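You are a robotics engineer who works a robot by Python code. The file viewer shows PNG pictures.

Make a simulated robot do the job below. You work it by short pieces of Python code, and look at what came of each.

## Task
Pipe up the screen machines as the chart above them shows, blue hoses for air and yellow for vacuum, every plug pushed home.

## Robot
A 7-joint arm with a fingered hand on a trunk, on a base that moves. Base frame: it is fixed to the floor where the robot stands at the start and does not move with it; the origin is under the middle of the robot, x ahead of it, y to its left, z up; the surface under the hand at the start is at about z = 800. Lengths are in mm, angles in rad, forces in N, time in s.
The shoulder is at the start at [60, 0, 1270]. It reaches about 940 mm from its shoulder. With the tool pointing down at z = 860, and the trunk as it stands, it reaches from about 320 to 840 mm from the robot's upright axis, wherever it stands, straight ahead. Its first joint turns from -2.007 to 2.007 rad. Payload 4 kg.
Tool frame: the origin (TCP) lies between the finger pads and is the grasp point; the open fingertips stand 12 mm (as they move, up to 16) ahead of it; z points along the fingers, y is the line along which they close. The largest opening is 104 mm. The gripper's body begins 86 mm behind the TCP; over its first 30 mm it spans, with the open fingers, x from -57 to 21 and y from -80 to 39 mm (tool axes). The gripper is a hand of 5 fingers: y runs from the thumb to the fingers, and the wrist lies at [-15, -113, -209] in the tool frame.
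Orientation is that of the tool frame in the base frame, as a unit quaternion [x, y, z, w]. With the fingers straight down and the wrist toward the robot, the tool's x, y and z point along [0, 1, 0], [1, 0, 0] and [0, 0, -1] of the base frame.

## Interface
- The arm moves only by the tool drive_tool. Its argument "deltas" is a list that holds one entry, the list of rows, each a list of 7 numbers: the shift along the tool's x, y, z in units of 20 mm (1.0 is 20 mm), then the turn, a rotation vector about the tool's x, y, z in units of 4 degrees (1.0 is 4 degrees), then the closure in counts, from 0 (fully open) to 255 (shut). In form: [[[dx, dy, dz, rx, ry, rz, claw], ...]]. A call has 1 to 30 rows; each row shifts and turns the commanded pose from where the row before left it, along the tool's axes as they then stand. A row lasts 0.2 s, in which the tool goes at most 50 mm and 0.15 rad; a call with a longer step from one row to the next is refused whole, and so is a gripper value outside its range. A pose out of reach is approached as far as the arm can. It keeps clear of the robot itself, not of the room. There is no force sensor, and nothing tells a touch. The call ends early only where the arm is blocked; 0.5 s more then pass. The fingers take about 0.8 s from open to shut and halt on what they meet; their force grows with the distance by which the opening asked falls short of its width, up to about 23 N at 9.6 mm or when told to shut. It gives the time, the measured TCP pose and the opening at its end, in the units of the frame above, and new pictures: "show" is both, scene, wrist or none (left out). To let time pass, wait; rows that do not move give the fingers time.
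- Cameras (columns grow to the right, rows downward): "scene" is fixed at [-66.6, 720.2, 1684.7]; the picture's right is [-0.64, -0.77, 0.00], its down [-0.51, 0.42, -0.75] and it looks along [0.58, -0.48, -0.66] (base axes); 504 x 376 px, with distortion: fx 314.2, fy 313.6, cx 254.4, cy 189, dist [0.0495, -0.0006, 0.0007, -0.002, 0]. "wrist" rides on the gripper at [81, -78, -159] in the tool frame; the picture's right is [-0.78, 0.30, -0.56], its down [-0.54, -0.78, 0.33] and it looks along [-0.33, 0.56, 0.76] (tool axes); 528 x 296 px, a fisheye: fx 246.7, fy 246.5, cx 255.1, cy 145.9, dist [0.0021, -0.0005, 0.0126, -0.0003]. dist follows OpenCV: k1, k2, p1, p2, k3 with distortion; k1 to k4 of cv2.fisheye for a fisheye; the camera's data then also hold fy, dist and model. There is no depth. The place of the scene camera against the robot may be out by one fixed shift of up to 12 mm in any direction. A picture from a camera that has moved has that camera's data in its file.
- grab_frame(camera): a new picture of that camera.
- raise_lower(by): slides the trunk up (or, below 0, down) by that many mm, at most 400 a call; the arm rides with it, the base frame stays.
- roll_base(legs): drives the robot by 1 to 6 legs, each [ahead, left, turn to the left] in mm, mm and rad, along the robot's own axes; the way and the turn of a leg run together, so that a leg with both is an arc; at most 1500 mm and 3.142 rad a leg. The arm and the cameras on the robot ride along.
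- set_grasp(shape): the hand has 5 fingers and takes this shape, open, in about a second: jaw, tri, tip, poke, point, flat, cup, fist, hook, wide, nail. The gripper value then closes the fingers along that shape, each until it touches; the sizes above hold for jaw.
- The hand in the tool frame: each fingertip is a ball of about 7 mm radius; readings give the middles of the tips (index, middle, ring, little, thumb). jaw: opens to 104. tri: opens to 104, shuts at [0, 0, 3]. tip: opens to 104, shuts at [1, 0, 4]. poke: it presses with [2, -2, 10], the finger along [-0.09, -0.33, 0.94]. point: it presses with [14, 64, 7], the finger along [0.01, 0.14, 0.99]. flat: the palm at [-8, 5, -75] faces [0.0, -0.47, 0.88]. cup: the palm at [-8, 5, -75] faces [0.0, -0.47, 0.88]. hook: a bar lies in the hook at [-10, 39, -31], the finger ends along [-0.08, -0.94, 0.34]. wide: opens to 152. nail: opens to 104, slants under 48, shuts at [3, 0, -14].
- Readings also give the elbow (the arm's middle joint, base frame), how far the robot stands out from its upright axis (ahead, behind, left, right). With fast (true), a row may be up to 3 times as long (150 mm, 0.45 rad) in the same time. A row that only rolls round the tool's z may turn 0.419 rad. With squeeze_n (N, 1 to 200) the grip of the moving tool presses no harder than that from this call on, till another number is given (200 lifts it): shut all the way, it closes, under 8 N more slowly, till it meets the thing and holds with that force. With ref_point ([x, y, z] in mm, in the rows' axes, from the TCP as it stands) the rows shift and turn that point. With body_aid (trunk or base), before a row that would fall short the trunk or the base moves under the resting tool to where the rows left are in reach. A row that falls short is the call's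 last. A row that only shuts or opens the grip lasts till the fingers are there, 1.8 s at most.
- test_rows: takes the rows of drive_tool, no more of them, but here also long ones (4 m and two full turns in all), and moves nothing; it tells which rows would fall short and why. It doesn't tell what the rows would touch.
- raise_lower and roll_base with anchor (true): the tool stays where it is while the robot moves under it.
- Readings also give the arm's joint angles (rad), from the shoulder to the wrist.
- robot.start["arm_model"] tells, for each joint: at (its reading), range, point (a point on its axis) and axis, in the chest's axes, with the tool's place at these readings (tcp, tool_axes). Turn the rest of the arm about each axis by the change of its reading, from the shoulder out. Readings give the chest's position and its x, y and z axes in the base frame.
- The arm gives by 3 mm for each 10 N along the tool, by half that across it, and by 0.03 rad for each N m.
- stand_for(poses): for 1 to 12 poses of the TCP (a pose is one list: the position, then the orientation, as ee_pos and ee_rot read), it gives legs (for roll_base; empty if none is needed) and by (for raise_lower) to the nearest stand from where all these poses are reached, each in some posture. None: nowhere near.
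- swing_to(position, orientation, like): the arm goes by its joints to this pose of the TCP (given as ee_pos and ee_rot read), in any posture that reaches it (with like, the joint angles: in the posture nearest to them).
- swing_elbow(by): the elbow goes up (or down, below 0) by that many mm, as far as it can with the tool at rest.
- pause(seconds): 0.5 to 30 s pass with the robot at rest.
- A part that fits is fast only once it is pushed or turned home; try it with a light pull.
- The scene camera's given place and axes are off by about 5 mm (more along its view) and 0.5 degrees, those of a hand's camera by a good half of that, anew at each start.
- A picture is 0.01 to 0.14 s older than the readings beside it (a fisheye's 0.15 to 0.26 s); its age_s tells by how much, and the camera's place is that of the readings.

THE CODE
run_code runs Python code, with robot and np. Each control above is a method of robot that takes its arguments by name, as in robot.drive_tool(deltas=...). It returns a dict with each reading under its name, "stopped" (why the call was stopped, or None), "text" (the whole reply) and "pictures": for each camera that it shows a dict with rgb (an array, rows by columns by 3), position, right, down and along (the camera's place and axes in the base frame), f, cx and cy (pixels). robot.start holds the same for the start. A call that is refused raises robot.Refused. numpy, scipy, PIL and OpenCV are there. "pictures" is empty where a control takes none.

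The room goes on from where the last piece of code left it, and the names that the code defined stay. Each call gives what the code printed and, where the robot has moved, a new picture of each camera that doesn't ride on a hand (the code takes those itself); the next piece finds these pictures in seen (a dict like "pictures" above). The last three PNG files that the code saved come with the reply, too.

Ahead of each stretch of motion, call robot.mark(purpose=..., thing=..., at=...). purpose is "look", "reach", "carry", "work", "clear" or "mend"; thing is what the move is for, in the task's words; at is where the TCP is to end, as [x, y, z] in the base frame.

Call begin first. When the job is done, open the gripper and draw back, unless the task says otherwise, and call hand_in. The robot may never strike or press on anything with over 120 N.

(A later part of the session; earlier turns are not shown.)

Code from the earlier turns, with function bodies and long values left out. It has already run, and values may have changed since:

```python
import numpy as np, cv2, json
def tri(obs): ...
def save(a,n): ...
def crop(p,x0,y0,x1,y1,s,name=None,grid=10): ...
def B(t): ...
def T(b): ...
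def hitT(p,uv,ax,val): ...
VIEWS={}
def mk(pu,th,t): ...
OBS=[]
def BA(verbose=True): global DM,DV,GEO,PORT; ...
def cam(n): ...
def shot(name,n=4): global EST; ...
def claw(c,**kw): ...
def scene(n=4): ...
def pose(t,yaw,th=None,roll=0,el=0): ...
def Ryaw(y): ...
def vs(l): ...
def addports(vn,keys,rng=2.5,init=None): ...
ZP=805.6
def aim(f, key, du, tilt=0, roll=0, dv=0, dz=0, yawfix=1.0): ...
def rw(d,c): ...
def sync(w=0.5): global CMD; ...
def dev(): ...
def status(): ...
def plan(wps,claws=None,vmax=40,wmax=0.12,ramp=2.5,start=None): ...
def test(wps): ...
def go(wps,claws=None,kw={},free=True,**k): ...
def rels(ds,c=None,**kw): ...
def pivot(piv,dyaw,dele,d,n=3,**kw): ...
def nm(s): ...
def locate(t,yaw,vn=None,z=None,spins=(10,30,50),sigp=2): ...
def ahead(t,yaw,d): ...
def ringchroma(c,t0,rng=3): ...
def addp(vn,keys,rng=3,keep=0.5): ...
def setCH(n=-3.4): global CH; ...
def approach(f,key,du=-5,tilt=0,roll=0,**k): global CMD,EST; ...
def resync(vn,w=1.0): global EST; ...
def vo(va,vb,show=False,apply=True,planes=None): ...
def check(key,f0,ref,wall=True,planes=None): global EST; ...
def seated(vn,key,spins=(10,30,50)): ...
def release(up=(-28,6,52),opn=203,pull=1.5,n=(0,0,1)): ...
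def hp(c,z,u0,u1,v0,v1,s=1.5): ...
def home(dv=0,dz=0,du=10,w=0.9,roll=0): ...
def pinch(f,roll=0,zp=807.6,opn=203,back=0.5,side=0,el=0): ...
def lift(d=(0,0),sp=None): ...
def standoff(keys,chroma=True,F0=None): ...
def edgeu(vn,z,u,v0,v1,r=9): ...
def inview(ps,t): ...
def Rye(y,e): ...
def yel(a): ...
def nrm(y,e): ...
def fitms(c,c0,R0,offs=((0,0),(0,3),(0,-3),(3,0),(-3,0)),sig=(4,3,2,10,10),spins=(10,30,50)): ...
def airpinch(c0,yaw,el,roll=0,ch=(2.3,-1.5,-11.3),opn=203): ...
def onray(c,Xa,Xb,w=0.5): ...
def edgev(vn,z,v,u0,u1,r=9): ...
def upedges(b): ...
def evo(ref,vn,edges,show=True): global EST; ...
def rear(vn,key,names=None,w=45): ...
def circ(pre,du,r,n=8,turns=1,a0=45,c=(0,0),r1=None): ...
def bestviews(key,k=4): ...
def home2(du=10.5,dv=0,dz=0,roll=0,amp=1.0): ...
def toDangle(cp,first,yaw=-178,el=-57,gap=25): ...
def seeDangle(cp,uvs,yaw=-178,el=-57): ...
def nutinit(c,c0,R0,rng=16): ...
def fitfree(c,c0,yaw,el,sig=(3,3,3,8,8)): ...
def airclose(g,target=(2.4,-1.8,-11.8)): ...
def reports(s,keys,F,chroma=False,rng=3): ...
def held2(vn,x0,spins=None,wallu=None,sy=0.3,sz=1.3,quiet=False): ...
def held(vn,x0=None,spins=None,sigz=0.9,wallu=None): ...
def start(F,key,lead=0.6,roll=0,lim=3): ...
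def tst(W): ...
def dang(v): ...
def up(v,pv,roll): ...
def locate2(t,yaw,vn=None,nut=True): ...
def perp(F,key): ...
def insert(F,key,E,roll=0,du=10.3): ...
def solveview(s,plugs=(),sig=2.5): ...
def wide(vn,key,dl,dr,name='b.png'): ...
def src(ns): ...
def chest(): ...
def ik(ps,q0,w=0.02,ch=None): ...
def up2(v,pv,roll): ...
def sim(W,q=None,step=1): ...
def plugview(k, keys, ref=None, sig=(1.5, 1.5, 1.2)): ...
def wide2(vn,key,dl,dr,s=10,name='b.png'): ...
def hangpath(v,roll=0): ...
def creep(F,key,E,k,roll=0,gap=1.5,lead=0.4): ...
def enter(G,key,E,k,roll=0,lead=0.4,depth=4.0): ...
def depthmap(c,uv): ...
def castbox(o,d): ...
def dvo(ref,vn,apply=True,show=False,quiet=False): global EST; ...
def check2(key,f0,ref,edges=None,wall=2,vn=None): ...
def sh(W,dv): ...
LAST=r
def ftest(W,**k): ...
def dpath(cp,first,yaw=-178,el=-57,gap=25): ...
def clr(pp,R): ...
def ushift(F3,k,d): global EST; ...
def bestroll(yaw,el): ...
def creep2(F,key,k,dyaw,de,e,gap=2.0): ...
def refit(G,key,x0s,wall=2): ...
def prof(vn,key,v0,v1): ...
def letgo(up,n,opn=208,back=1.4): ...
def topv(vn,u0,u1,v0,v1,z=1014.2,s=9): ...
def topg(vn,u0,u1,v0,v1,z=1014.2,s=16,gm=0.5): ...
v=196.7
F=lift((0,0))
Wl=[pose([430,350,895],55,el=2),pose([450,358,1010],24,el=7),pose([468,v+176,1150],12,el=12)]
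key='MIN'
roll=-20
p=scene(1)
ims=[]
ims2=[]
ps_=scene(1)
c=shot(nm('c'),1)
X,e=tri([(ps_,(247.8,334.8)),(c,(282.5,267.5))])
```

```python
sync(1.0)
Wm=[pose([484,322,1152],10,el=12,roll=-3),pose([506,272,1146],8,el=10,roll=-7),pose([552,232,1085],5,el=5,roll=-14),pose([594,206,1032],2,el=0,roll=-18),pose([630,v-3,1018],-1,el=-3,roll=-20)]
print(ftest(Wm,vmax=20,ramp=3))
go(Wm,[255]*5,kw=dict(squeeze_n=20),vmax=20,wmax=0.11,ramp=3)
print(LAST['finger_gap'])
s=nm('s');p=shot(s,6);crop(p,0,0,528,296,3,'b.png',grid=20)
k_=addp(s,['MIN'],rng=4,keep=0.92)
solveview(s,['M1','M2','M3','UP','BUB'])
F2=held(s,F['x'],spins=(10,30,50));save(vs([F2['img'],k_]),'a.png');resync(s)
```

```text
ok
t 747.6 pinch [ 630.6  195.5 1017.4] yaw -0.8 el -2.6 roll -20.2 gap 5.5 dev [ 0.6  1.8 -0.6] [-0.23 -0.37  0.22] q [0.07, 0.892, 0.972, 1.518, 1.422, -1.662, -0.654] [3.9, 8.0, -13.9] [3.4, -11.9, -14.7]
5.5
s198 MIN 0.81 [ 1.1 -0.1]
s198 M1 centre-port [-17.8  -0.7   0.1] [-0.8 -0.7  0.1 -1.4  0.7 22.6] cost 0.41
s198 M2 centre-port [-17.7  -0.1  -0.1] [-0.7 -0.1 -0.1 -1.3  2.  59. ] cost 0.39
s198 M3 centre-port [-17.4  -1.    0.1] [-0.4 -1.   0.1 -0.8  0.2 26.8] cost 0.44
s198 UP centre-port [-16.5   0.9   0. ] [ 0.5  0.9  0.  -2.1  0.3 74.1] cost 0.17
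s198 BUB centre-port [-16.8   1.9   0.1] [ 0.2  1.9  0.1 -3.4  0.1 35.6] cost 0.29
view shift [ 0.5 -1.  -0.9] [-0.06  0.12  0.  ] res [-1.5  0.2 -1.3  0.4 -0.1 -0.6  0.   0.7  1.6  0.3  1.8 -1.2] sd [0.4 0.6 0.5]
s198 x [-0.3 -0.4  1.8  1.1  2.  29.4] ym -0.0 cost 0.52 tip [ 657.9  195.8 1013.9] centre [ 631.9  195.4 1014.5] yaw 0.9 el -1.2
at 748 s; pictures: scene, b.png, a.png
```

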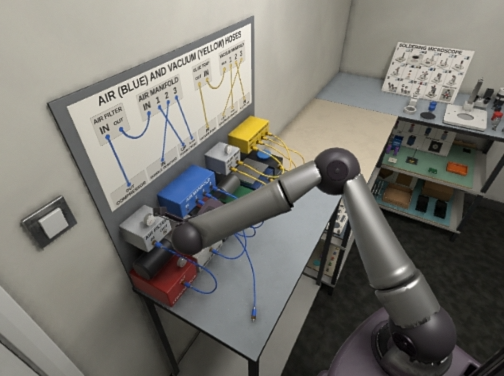

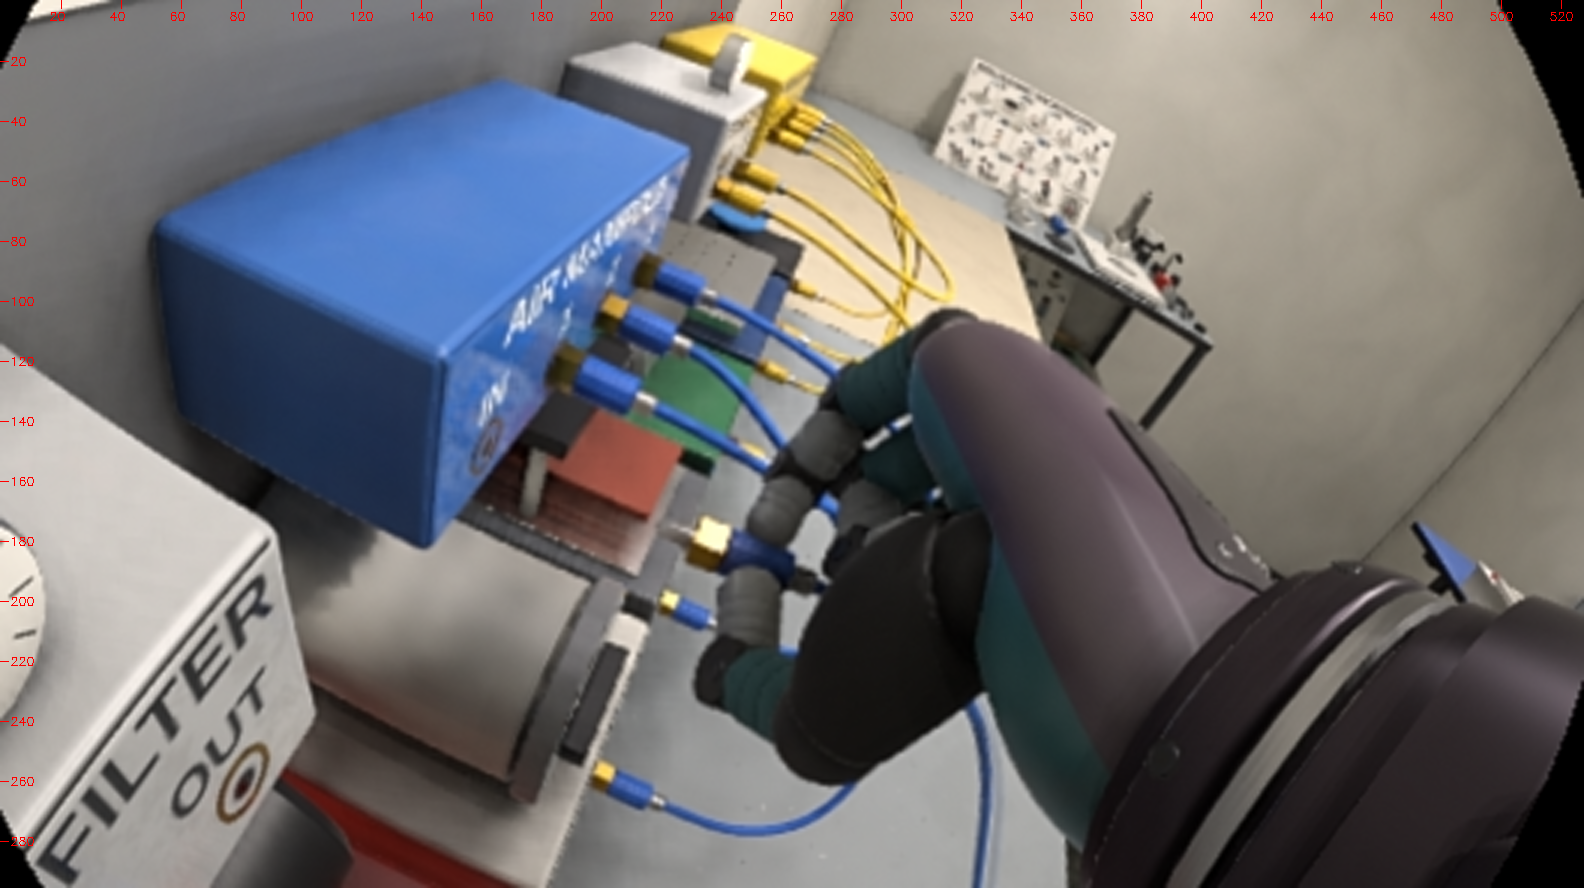

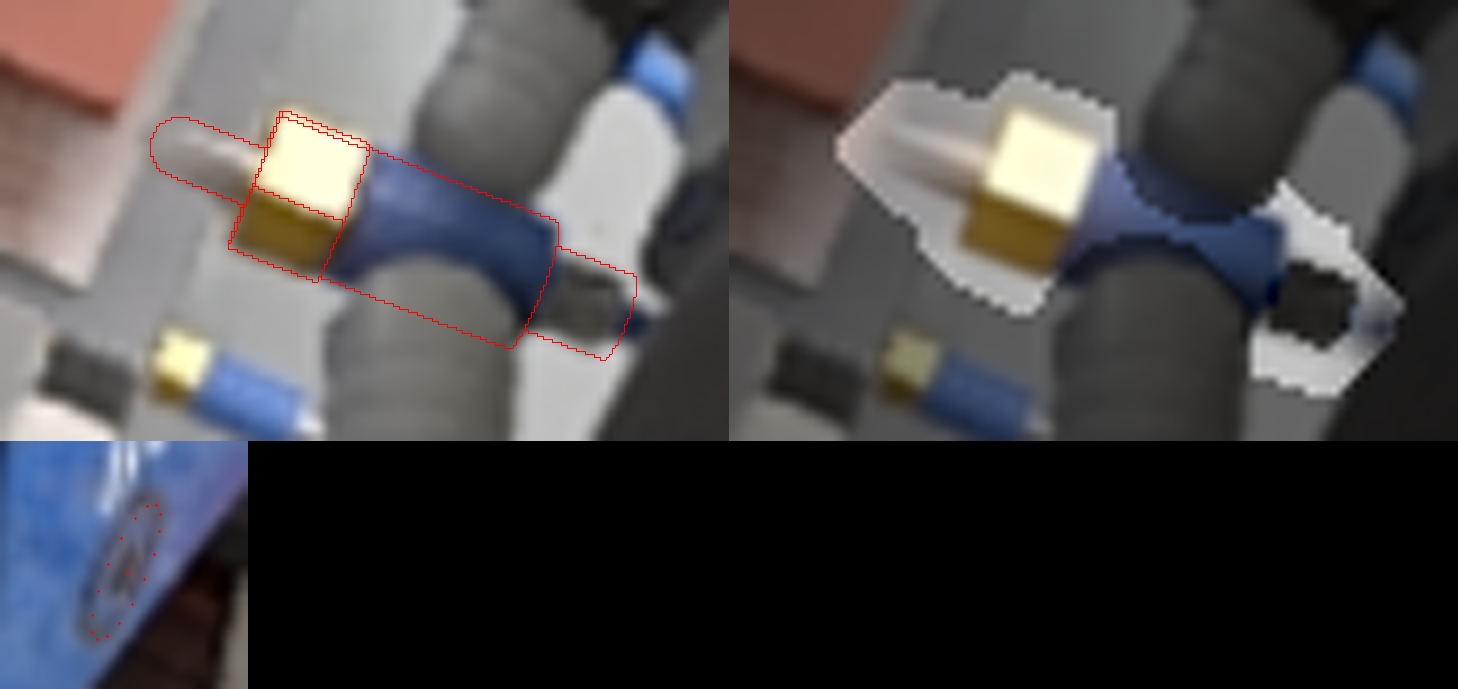

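```python
k2=addports(s,['FOUT'],rng=5)
solveview(s,['M1','M2','M3','UP','BUB'])
F2=held(s,F2['x']);save(vs([F2['img'],k2]),'a.png');resync(s)
print('cam now',T(cam(s)['position']).round(0))
pa,Ra=aim(F2,key,9,0,roll);print('cam at home',T(pa+Ra@np.array([81,-78,-159.])).round(0))
# gauge from two earlier views
X,e=tri([(cam('s163'),(157.7,63)),(cam('k164'),(209.5,88))]);print('gauge face',T(X).round(0),e)
X,e=tri([(cam('s163'),(153,35)),(cam('r169'),(186,99))]);print('gauge far top',T(X).round(0),e)
```

```text
s198 FOUT 0.11 [ 1.  -1.2]
s198 M1 centre-port [-17.8  -0.7   0.1] [-0.8 -0.7  0.1 -1.4  0.7 22.6] cost 0.41
s198 M2 centre-port [-17.7  -0.1  -0.1] [-0.7 -0.1 -0.1 -1.3  2.  59. ] cost 0.39
s198 M3 centre-port [-17.4  -1.    0.1] [-0.4 -1.   0.1 -0.8  0.2 26.8] cost 0.44
s198 UP centre-port [-16.5   0.9   0. ] [ 0.5  0.9  0.  -2.1  0.3 74.1] cost 0.17
s198 BUB centre-port [-16.8   1.9   0.1] [ 0.2  1.9  0.1 -3.4  0.1 35.6] cost 0.29
view shift [ 0.3 -0.1 -0.2] [-0.1   0.11  0.01] res [-1.  -0.1 -0.3  0.2 -1.1  0.4 -0.  -0.4 -0.1  1.1  1.5 -0.1  1.8 -2.2] sd [0.2 0.1 0.3]
s198 x [-0.3 -0.2  2.1  1.2  2.3 29.9] ym -0.0 cost 0.53 tip [ 657.8  197.2 1014.9] centre [ 631.8  196.7 1015.3] yaw 1.1 el -1.0
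cam now [ 654.  327. 1146.]
cam at home [ 715.  324. 1143.]
gauge face [ 719.  324. 1079.] [array([ 0., -0.]), array([-0.,  0.])]
gauge far top [ 725.  316. 1094.] [array([ 3.5, -2. ]), array([-2.7,  1.8])]
at 748 s; pictures: a.png
```

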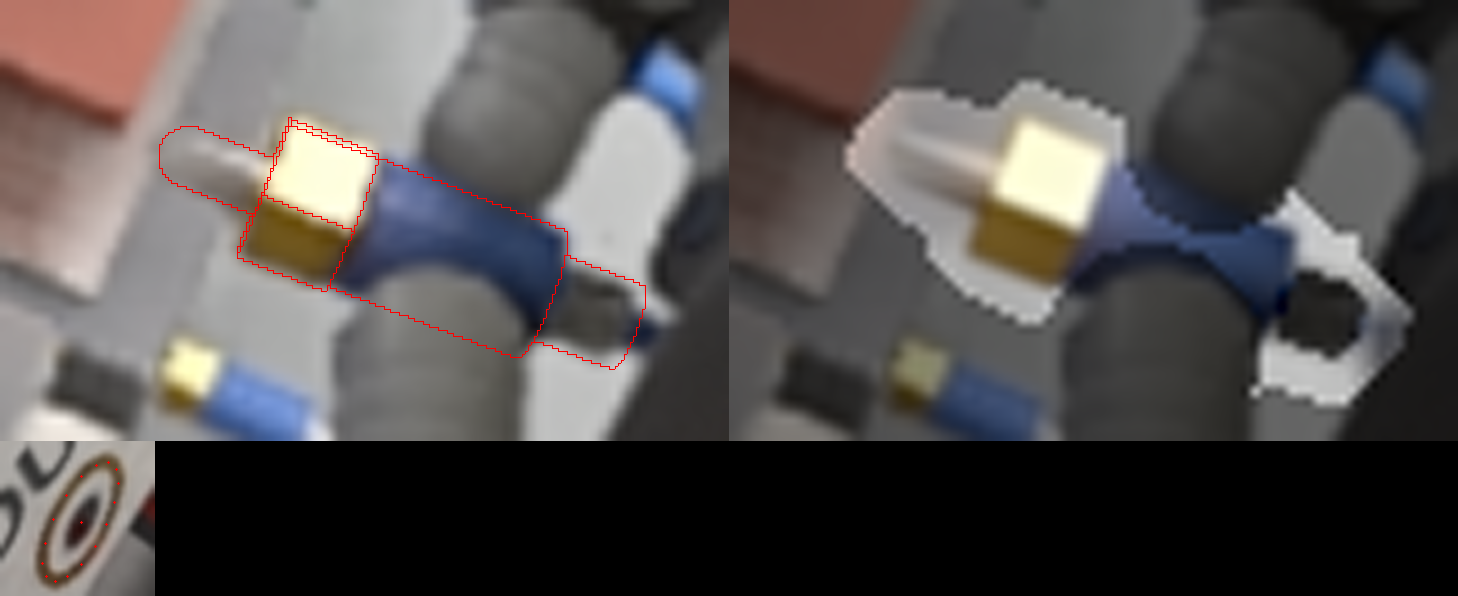

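```python
mk('work','blue hose plug into air manifold IN',T(PORT[key])-[17,0,0])
approach(F2,key,du=-5,tilt=0,roll=roll)
F3=check2(key,F2,s);k=F3['vn'];pc,pt,n=perp(F3,key);print(pc,pt,n)
d=plugview(k,['M1','M2','M3'],s)
save(np.vstack([topv(s,668,712,100,215),topv(k,668,712,100,215)]),'b.png')
crop(VIEWS[k],0,0,528,296,2,'c.png',grid=20)
```

```text
t 749.7 pinch [ 674.2  194.6 1016.7] yaw -2.1 el -1.8 roll -19.9 gap 5.5 dev [-0.4  0.   0.4] [ 0.12  0.06 -0.24] q [-0.009, 0.972, 0.927, 1.328, 1.391, -1.655, -0.723] [3.9, 8.0, -13.9] [3.4, -11.9, -14.7]
dvo s198 k199 d [-2.4  1.  -0.3] [ 0.23  0.5  -0.01] sd [0.19 0.25 0.43] rms 0.53
k199 x [-0.  -0.   2.8  1.5  3.6 29.4] ym -0.0 cost 0.46 tip [ 698.8  197.9 1014.9] centre [ 672.8  197.6 1014.8] yaw 0.5 el 0.4
   tip-port [-7.6  1.2  0.7] centre-port [-33.6   1.    0.5] dev [-2.7  0.5 -0.1]
0.3172229650641576 0.34944320132111567 [ 0.71515649 -0.69896437]
k199 M1 centre-port [-19.4   0.    0.1] [-2.4  0.   0.1 -0.1  0.3 26.5] cost 0.47
s198 M1 centre-port [-17.6  -0.4   0. ] [-0.6 -0.4  0.  -1.   0.9 23.1] cost 0.40
k199 M2 centre-port [-19.6   0.1  -0. ] [-2.6  0.1 -0.  -1.6  1.3 58.1] cost 0.59
s198 M2 centre-port [-17.5   0.1   0. ] [-0.5  0.1  0.  -2.2  1.2 58.2] cost 0.39
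k199 M3 centre-port [-19.2  -1.2  -0. ] [-2.2 -1.2 -0.  -0.1  0.1 28.7] cost 0.48
s198 M3 centre-port [-17.2  -0.4   0.2] [-0.2 -0.4  0.2 -1.7  0.2 28.2] cost 0.44
shift [ 1.9 -0.5 -0.3] res [ 0.5 -0.3 -0.4 -0.1 -0.4  0.4] sd [0.2 1.  0.7]
at 750 s; pictures: scene, a.png, b.png, c.png
```

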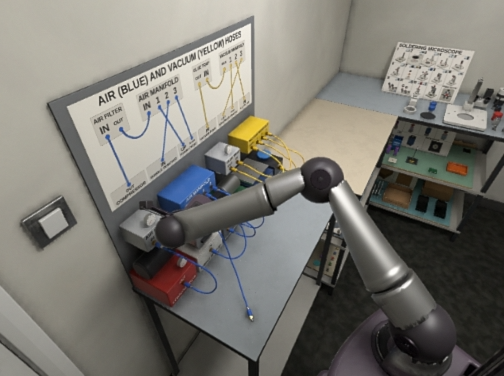

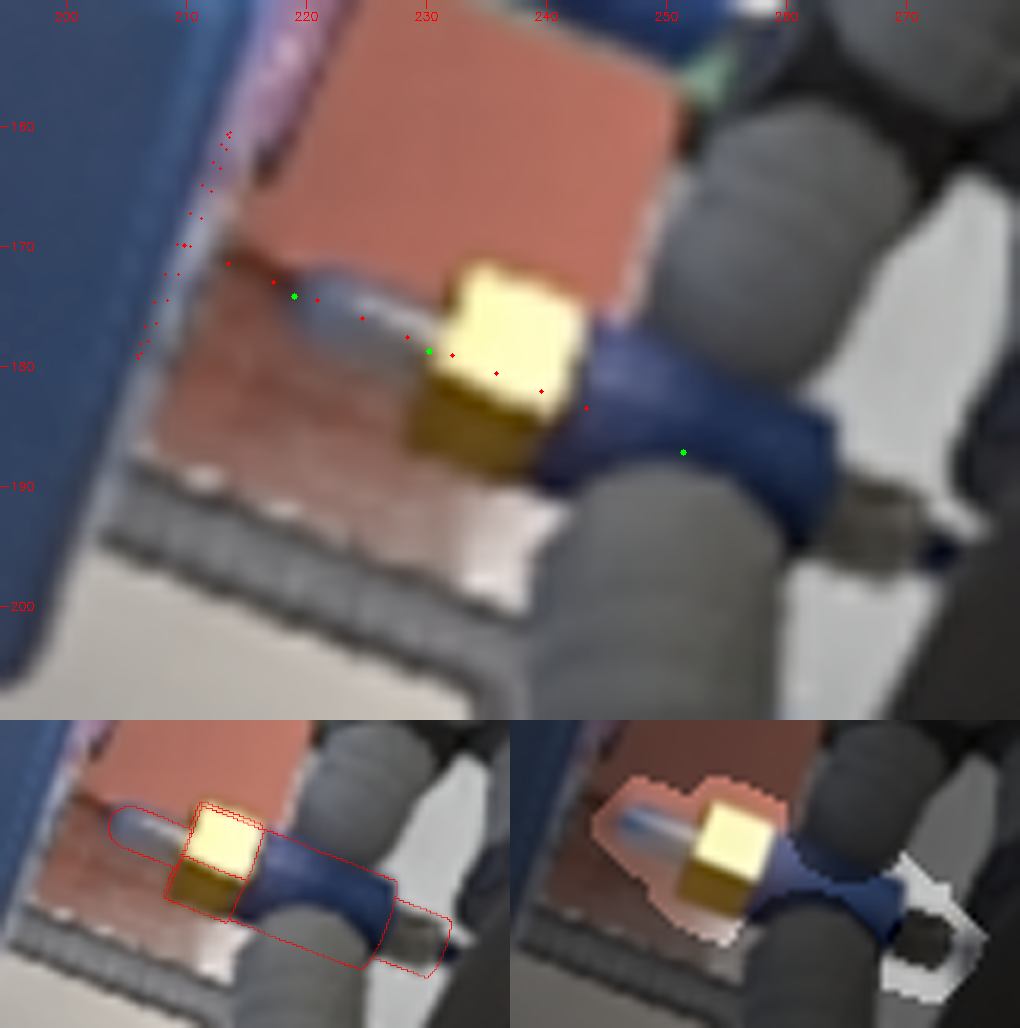

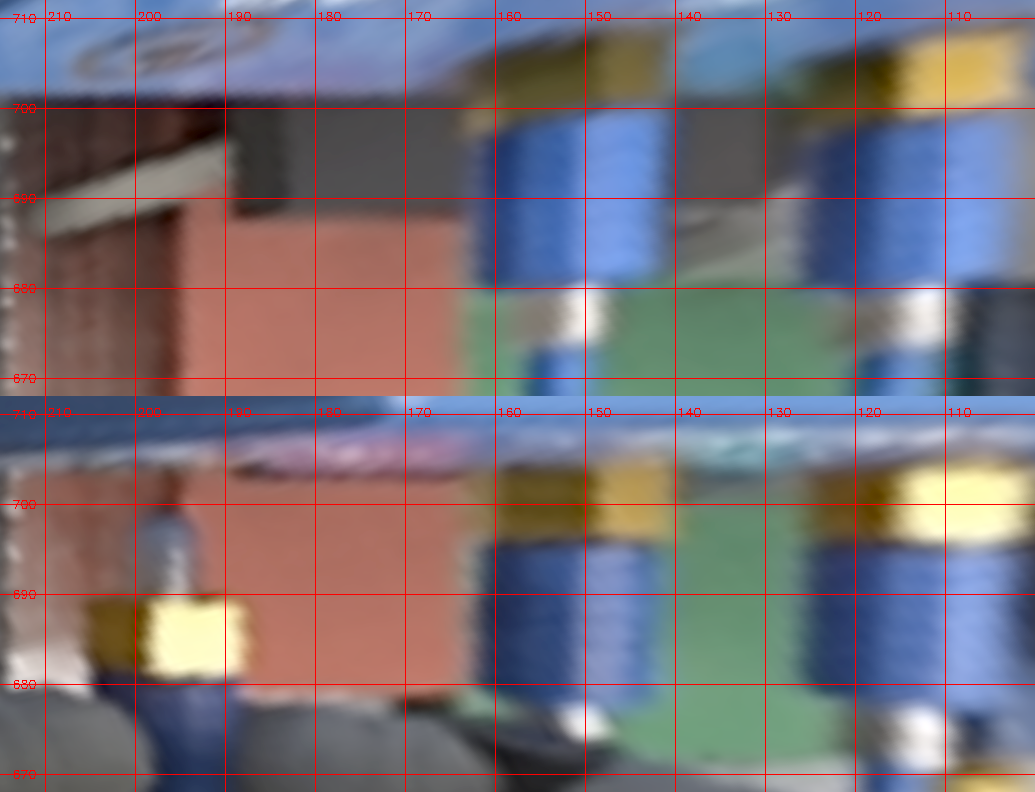

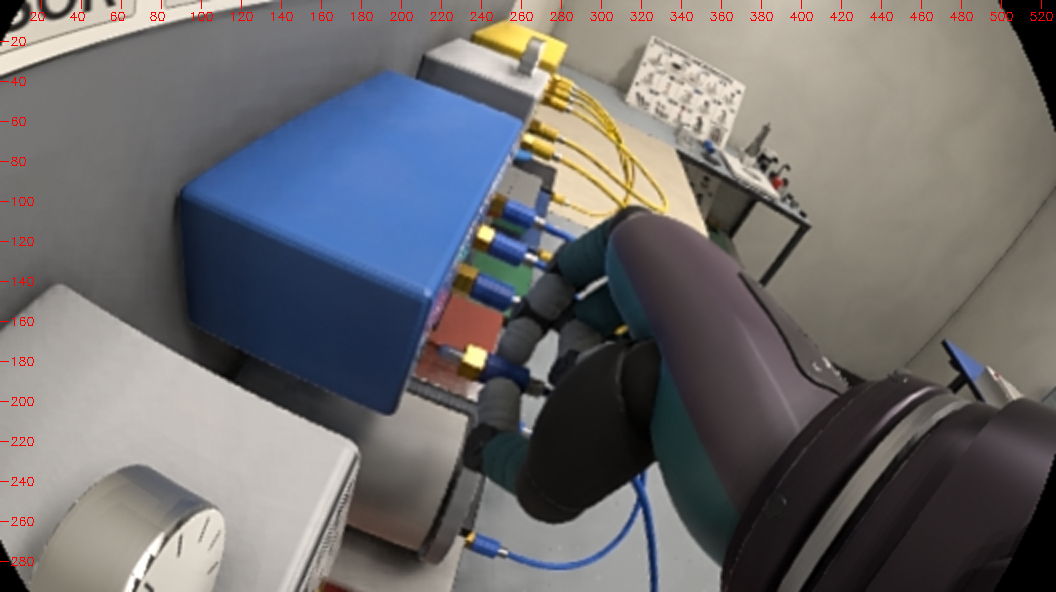

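```python
ushift(F3,k,[1.9])
rels([[1.6,-0.5,0],[2.4,0,0],[2.4,0,0],[2.4,0.4,-0.15],[0,0,0]])
G=check2(key,F3,k);pc,pt,n=perp(G,key);print('in-picture: centre %.1f tip %.1f'%(pc,pt))
save(topv(G['vn'],668,712,100,215),'b.png')
```

```text
t 751.3 pinch [ 683.2  192.4 1015. ] yaw -2.1 el -1.8 roll -20.0 gap 4.9 dev [-0.1 -2.  -1.3] [-0.04  0.09 -0.08] q [-0.024, 0.988, 0.918, 1.288, 1.382, -1.649, -0.74] [5.6, 7.9, -13.3] [3.4, -11.9, -14.7]
dvo k199 k200 d [-0.6  0.2  1. ] [-0.13 -0.44  0.04] sd [0.13 0.09 0.1 ] rms 0.22
k200 x [-1.  -0.3  2.5  1.1  4.5 27.3] ym -0.0 cost 0.52 tip [ 708.5  197.1 1015. ] centre [ 682.5  196.8 1014.2] yaw 0.6 el 1.9
   tip-port [2.2 0.4 0.8] centre-port [-23.8   0.1  -0.1] dev [-0.7  0.1 -0.4]
in-picture: centre 0.1 tip -0.2
at 752 s; pictures: scene, a.png, b.png
```

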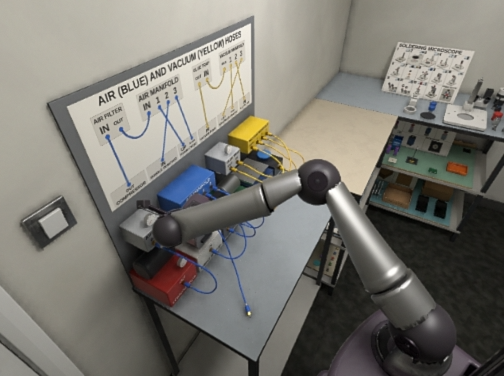

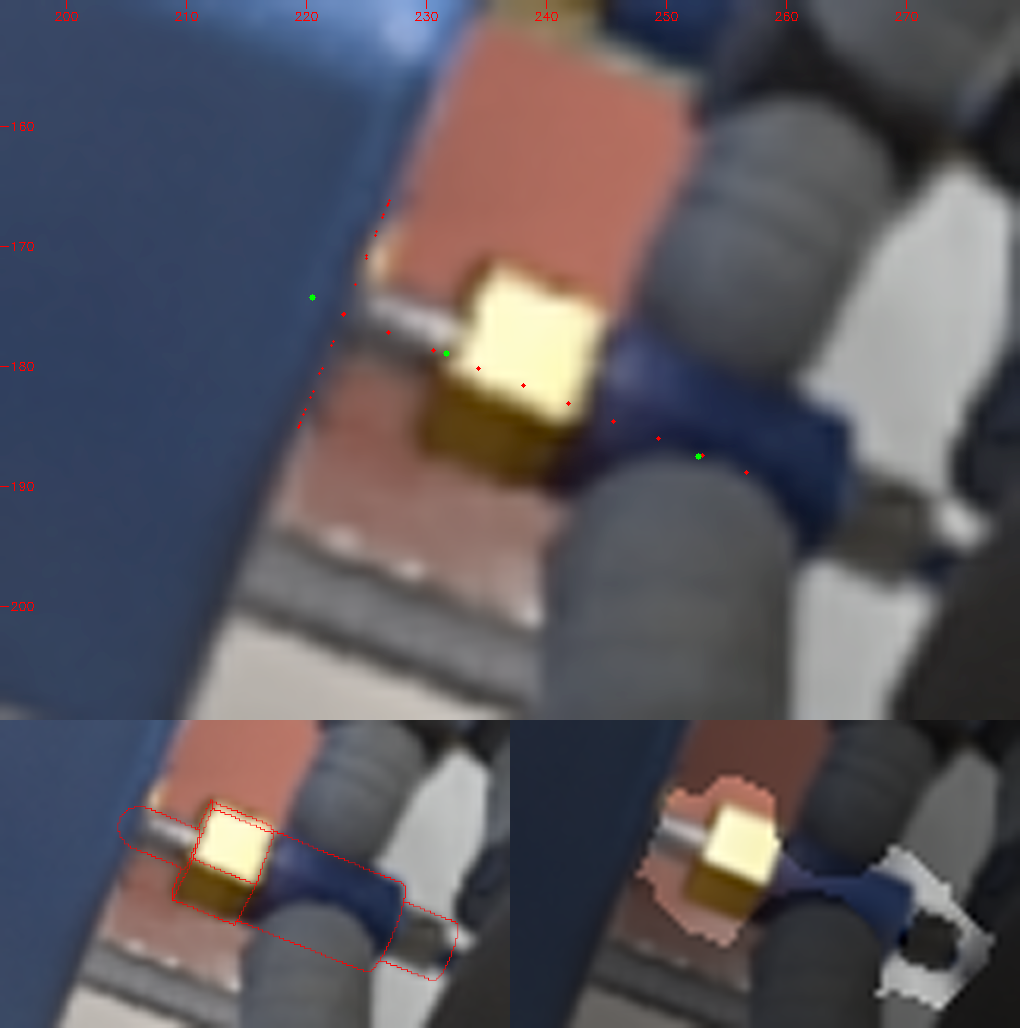

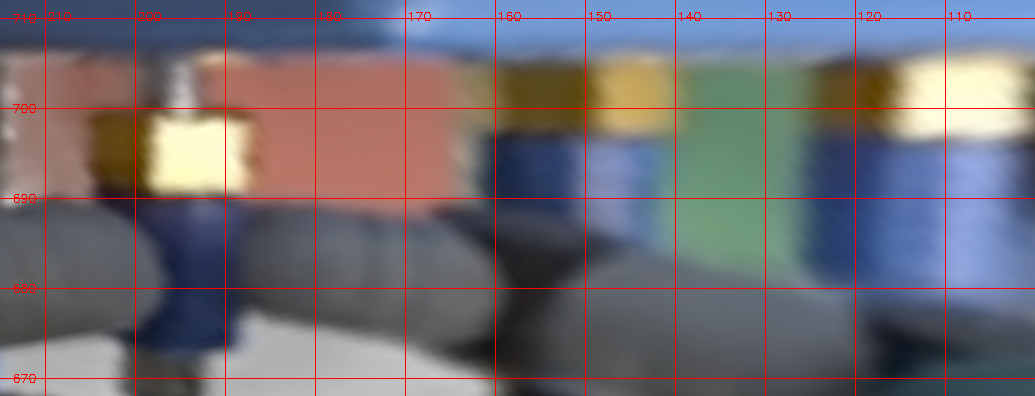

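```python
home2(13.0,0,0,roll)
H=check2(key,G,k);vn=H['vn'];print(perp(H,key)[:2])
save(topv(vn,668,712,100,215),'b.png')
```

```text
t 754.0 pinch [ 690.5  194.9 1016.9] yaw -1.9 el -1.7 roll -20.1 gap 5.3 dev [-5.8 -0.7  1. ] [-0.1  -0.02  0.06] q [-0.045, 1.009, 0.909, 1.239, 1.375, -1.646, -0.764] [4.4, 7.9, -14.8] [2.4, -10.6, -15.3]
dvo k199 k201 d [-0.6 -0.5  0.3] [-0.11 -0.32 -0.  ] sd [0.14 0.08 0.1 ] rms 0.27
k201 x [-3.2 -0.8  1.9  0.1  2.  29.3] ym -0.7 cost 0.52 tip [ 713.9  197.  1014.9] centre [ 687.9  197.5 1015. ] yaw -1.2 el -0.2
   tip-port [7.6 0.3 0.7] centre-port [-18.4   0.8   0.8] dev [-6.1  0.3  1.2]
(0.05317853003812221, -0.2660218333712474)
at 754 s; pictures: scene, a.png, b.png
```

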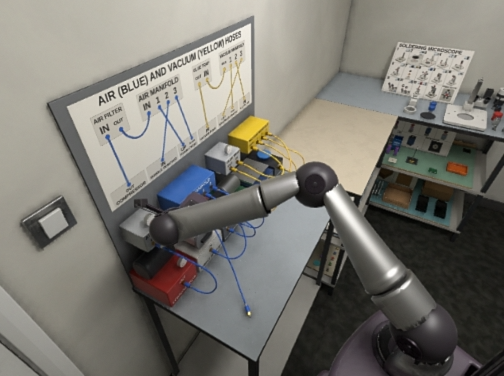

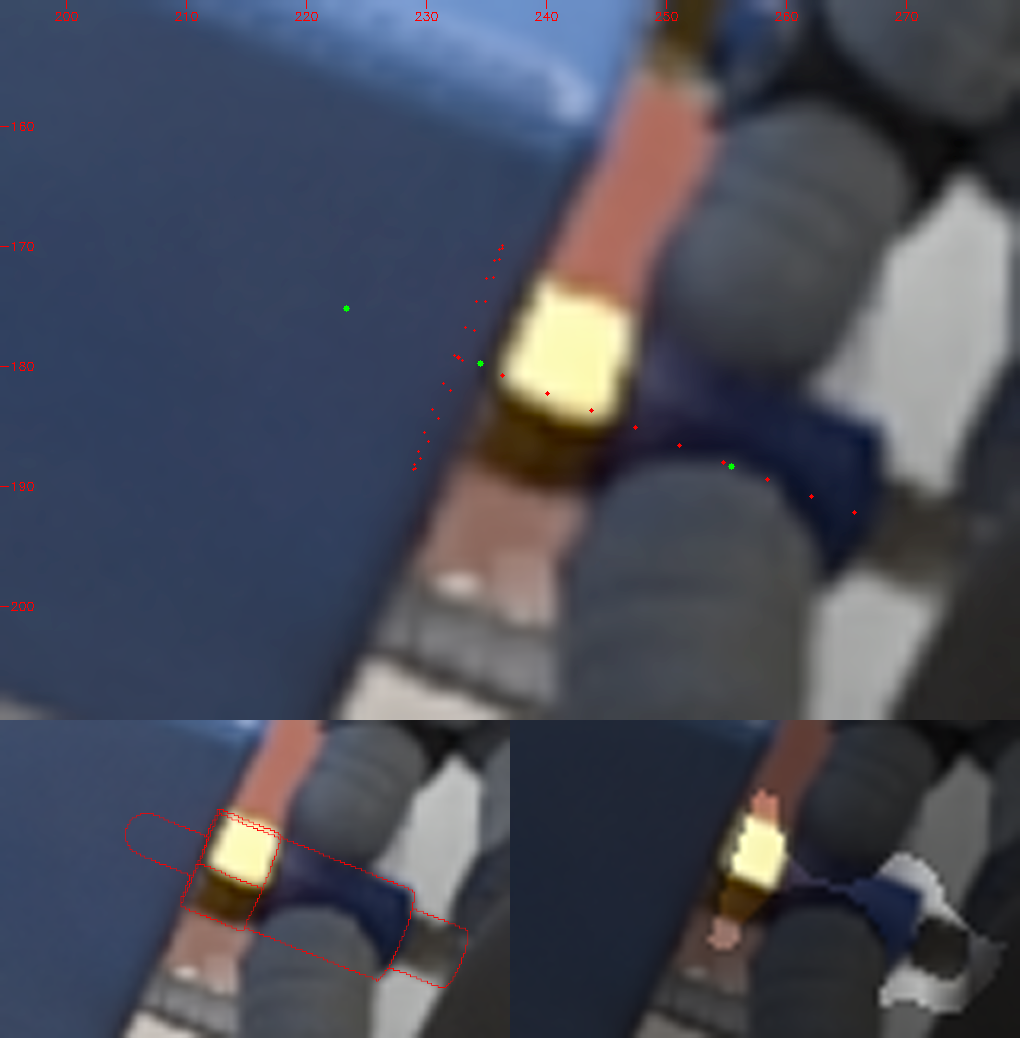

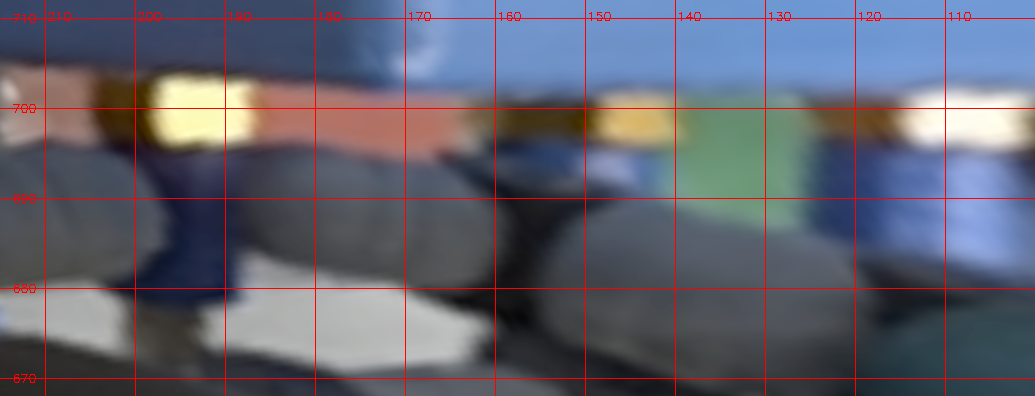

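```python
mk('clear','blue hose plug in air manifold IN',[656,214,1067])
release(up=(-34,18,50),opn=208,pull=2.0,n=(0,0.34,0.94))
vn=nm('r');p=shot(vn,6);crop(p,0,0,528,296,3,'b.png',grid=20)
k2=addports(vn,['FOUT'],rng=5)
solveview(vn,['M1','M3','M2'])
for kk in ('MIN','M1','M2','M3'): g1=seated(vn,kk)
save(topv(vn,664,712,60,215,s=9),'a.png')
p=scene(8);crop(p,190,230,290,340,9,'c.png',grid=5)
```

```text
t 755.3 pinch [ 687.4  194.7 1016.1] yaw -2.0 el -2.0 roll -20.0 gap 5.1 dev [-0.8 -1.  -0.1] [-0.04  0.22  0.01] q [-0.037, 0.997, 0.913, 1.265, 1.381, -1.648, -0.754] [4.4, 7.9, -14.8] [4.0, -12.2, -14.9]
t 757.2 pinch [ 654.2  214.1 1064.2] yaw -2.1 el -1.8 roll -20.0 gap 18.7 dev [-1.   0.4 -2. ] [-0.04  0.09 -0.08] q [-0.002, 0.88, 0.991, 1.361, 1.442, -1.724, -0.757] [2.7, 16.4, -14.1] [2.4, -17.1, -15.4]
r202 FOUT 0.54 [-3.1 -1.5]
r202 M1 centre-port [-18.3  -0.8   0. ] [-1.3 -0.8  0.  -1.7 -0.  25. ] cost 0.43
r202 M3 centre-port [-17.9  -0.9   0.1] [-0.9 -0.9  0.1 -1.7  0.2 26.7] cost 0.53
r202 M2 centre-port [-18.3  -0.2   0. ] [-1.3 -0.2  0.  -3.4  1.  -2.4] cost 0.40
view shift [-0.3 -0.6 -1.2] [-0.05  0.01  0.26] res [ 3.7  2.1 -2.4 -1.  -0.7 -0.4 -1.5 -1.6] sd [0.3 0.4 0.6]
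r202 MIN centre-port [-18.4   0.7  -0.1] [-1.4  0.7 -0.1 -2.4  0.3 68.8] cost 0.52
r202 M1 centre-port [-18.5   0.2   0.1] [-1.5  0.2  0.1 -1.9  0.1 24. ] cost 0.42
r202 M2 centre-port [-18.2   0.7  -0. ] [-1.2  0.7 -0.  -2.7  0.6 59.1] cost 0.43
r202 M3 centre-port [-17.7  -0.1  -0. ] [-0.7 -0.1 -0.  -1.5  0.1 26.5] cost 0.52
at 757 s; pictures: scene, b.png, a.png, c.png
```

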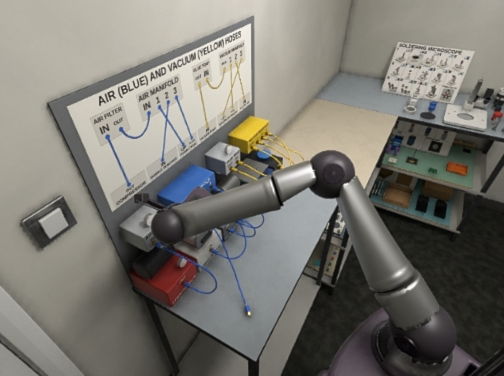

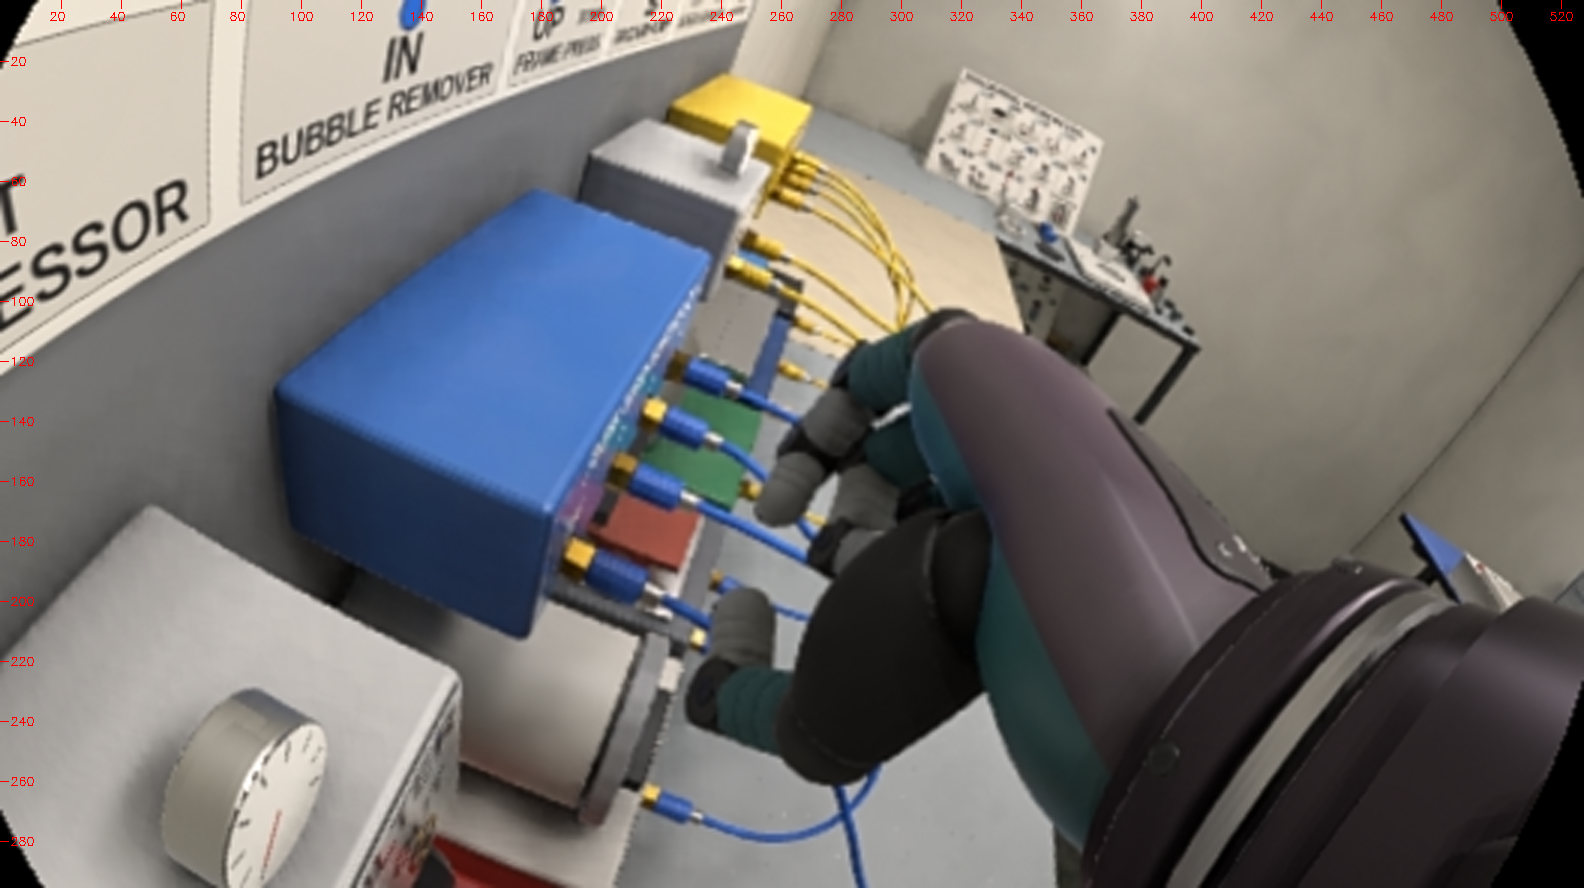

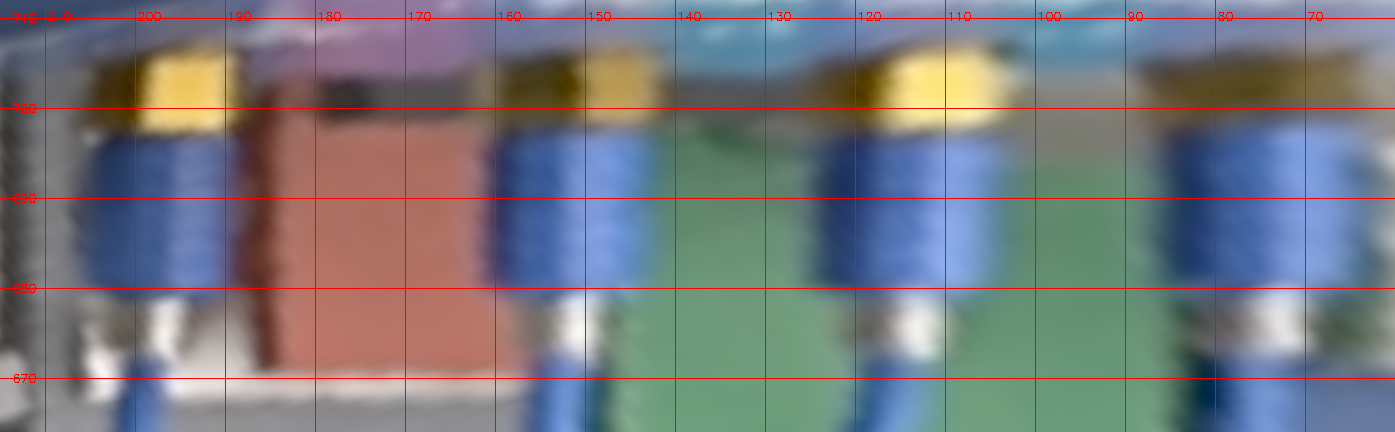

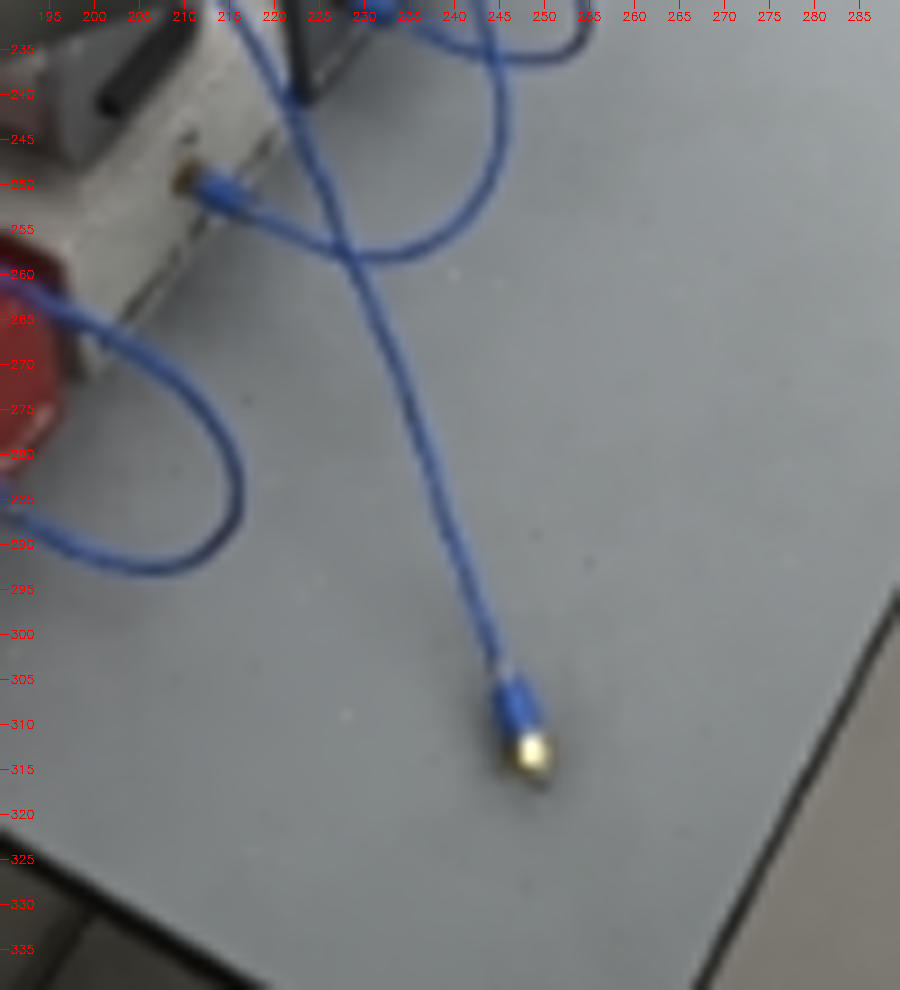

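```python
OBS[:]=[o for o in OBS if o[0]!=vn]
tipX=hitT(p,(249.7,316.3),2,802);print(tipX.round(1))
for z in (806,809,812,815): 
    cc=hitT(p,(246.9,308.3),2,z);d_=tipX-cc;print(z,cc.round(1),np.linalg.norm(d_).round(1),np.round(yel(B(d_)/np.linalg.norm(d_)),0))
print(hitT(p,(244,330),2,ZP).round(1))
```

```text
[428.4 306.7 802. ]
806 [446.7 291.5 806. ] 24.2 [140. -10.]
809 [445.8 292.8 809. ] 23.4 [141. -17.]
812 [445.  294.2 812. ] 23.0 [143. -26.]
815 [444.1 295.6 815. ] 23.2 [145. -34.]
[421.6 350.  805.6]
at 757 s; pictures: none, as the robot has not moved
```

```python
cp=np.array([444.5,290.5,809.]);yw=141;el0=-16;v2=T(PORT['FOUT'])[1]
Wr=[pose([570,226,1070],20,el=-3,roll=-12),pose([468,256,1000],70,el=-6,roll=-3),pose([426,286,915],114,el=-12),pose(cp+52*nrm(yw,el0),136,el=el0),pose(cp+25*nrm(yw,el0),yw,el=el0)]
print(ftest(Wr,vmax=36,wmax=0.14),len(plan(Wr,vmax=36,wmax=0.14)[0]))
Wc=[pose(cp,yw,el=el0),pose([446,290,835],138,el=-14),pose([448,292,895],112,el=-10,roll=3),pose([468,300,985],66,el=-4,roll=8),pose([556,300,1036],18,el=-2,roll=13),pose([630,v2-3,1019],0,el=-3,roll=15)]
sim(Wr+Wc);print(ftest(Wr+Wc,vmax=36,wmax=0.14))
```

```text
row 19, 20, 21 (row 19: joint 7 at its end (1 is at the shoulder); short by 12.0 mm and 0.087 rad; another posture of the arm reaches the last pose; wit 21
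[ 645.  215. 1066.] 0 [ 0.02  0.84  0.99  1.42  1.47 -1.68 -0.76] 0.0 elbow [ 298.  175. 1302.]
[ 618.  218. 1069.] 6 [ 0.11  0.71  1.    1.59  1.55 -1.53 -0.76] 0.0 elbow [ 259.  170. 1334.]
[ 579.  224. 1070.] 17 [ 0.24  0.5   1.    1.8   1.67 -1.24 -0.82] 0.0 elbow [ 192.  179. 1377.]
[ 549.  230. 1067.] 28 [ 0.36  0.31  1.    1.96  1.76 -0.94 -0.95] 0.0 elbow [ 136.  201. 1402.]
[ 523.  237. 1055.] 39 [ 0.48  0.17  0.99  2.08  1.83 -0.64 -1.1 ] 0.0 elbow [  96.  228. 1414.]
[ 500.  244. 1036.] 50 [ 0.58  0.09  0.98  2.18  1.91 -0.37 -1.3 ] 0.0 elbow [  75.  247. 1418.]
[ 480.  250. 1015.] 61 [ 0.67  0.08  0.98  2.24  2.12 -0.15 -1.68] 0.0 elbow [  70.  249. 1418.]
[465. 258. 996.] 72 [ 0.88  0.16  1.14  2.28  2.86 -0.07 -2.65] 0.2 elbow [  74.  220. 1415.]
[450. 265. 977.] 83 [ 0.99  0.3   1.25  2.3   2.86 -0.06 -2.91] 0.1 elbow [  77.  172. 1403.]
[437. 273. 955.] 95 [ 1.    0.45  1.26  2.31  2.7  -0.09 -3.  ] 0.0 elbow [  86.  124. 1384.]
[428. 281. 933.] 106 [ 0.98  0.62  1.25  2.29  2.44 -0.15 -3.  ] 0.0 elbow [ 101.   75. 1354.]
[426. 288. 909.] 117 [ 0.95  0.83  1.27  2.24  2.18 -0.27 -3.  ] 0.0 elbow [ 121.   24. 1306.]
[429. 297. 884.] 128 [ 0.95  1.16  1.37  2.19  1.85 -0.52 -3.  ] 0.1 elbow [ 137.  -38. 1208.]
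[436. 297. 846.] 139 [ 0.89  1.42  1.38  2.17  1.57 -0.7  -3.  ] 25.7 elbow [ 163.  -56. 1121.]
[446. 290. 828.] 139 [ 0.86  1.39  1.29  2.14  1.57 -0.6  -3.  ] 33.3 elbow [ 173.  -50. 1132.]
[447. 290. 862.] 129 [ 0.95  1.53  1.49  2.1   1.65 -0.84 -3.  ] 0.4 elbow [ 145.  -65. 1083.]
[447. 291. 883.] 118 [ 0.95  1.43  1.51  2.15  1.6  -0.81 -2.7 ] 0.0 elbow [ 142.  -62. 1119.]
[449. 293. 905.] 107 [ 0.95  1.31  1.54  2.19  1.56 -0.8  -2.4 ] 0.0 elbow [ 140.  -54. 1159.]
[452. 295. 929.] 96 [ 0.95  1.18  1.57  2.22  1.55 -0.79 -2.12] 0.0 elbow [ 138.  -40. 1202.]
[456. 297. 951.] 86 [ 0.94  1.05  1.6   2.23  1.57 -0.8  -1.85] 0.0 elbow [ 136.  -20. 1243.]
[462. 299. 971.] 75 [ 0.92  0.94  1.62  2.21  1.62 -0.83 -1.63] 0.0 elbow [ 135.    3. 1277.]
[470. 300. 988.] 64 [ 0.89  0.85  1.64  2.19  1.67 -0.9  -1.43] 0.0 elbow [ 138.   23. 1300.]
[ 482.  300. 1004.] 53 [ 0.83  0.81  1.65  2.14  1.7  -1.   -1.24] 0.0 elbow [ 149.   39. 1312.]
[ 500.  300. 1019.] 42 [ 0.73  0.81  1.64  2.05  1.72 -1.14 -1.07] 0.0 elbow [ 171.   47. 1310.]
[ 524.  300. 1030.] 31 [ 0.61  0.87  1.63  1.94  1.7  -1.32 -0.91] 0.0 elbow [ 205.   51. 1295.]
[ 551.  300. 1036.] 20 [ 0.48  0.96  1.61  1.81  1.65 -1.5  -0.77] 0.0 elbow [ 245.   59. 1271.]
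[ 589.  298. 1031.] 9 [ 0.34  1.08  1.59  1.64  1.57 -1.66 -0.65] 0.0 elbow [ 290.   73. 1235.]
[ 620.  296. 1022.] 2 [ 0.25  1.16  1.58  1.49  1.5  -1.74 -0.61] 0.0 elbow [ 317.   88. 1209.]
[ 630.  296. 1019.] 0 [ 0.22  1.19  1.58  1.44  1.48 -1.76 -0.6 ] 0.0 elbow [ 326.   94. 1201.]
 row 15, 16, 17 (row 15: joint 7 at its end (1 is at the shoulder); short by 53.0 mm and 0.175 rad; another posture of the arm reaches the last pose; wit
at 757 s; pictures: scene
```

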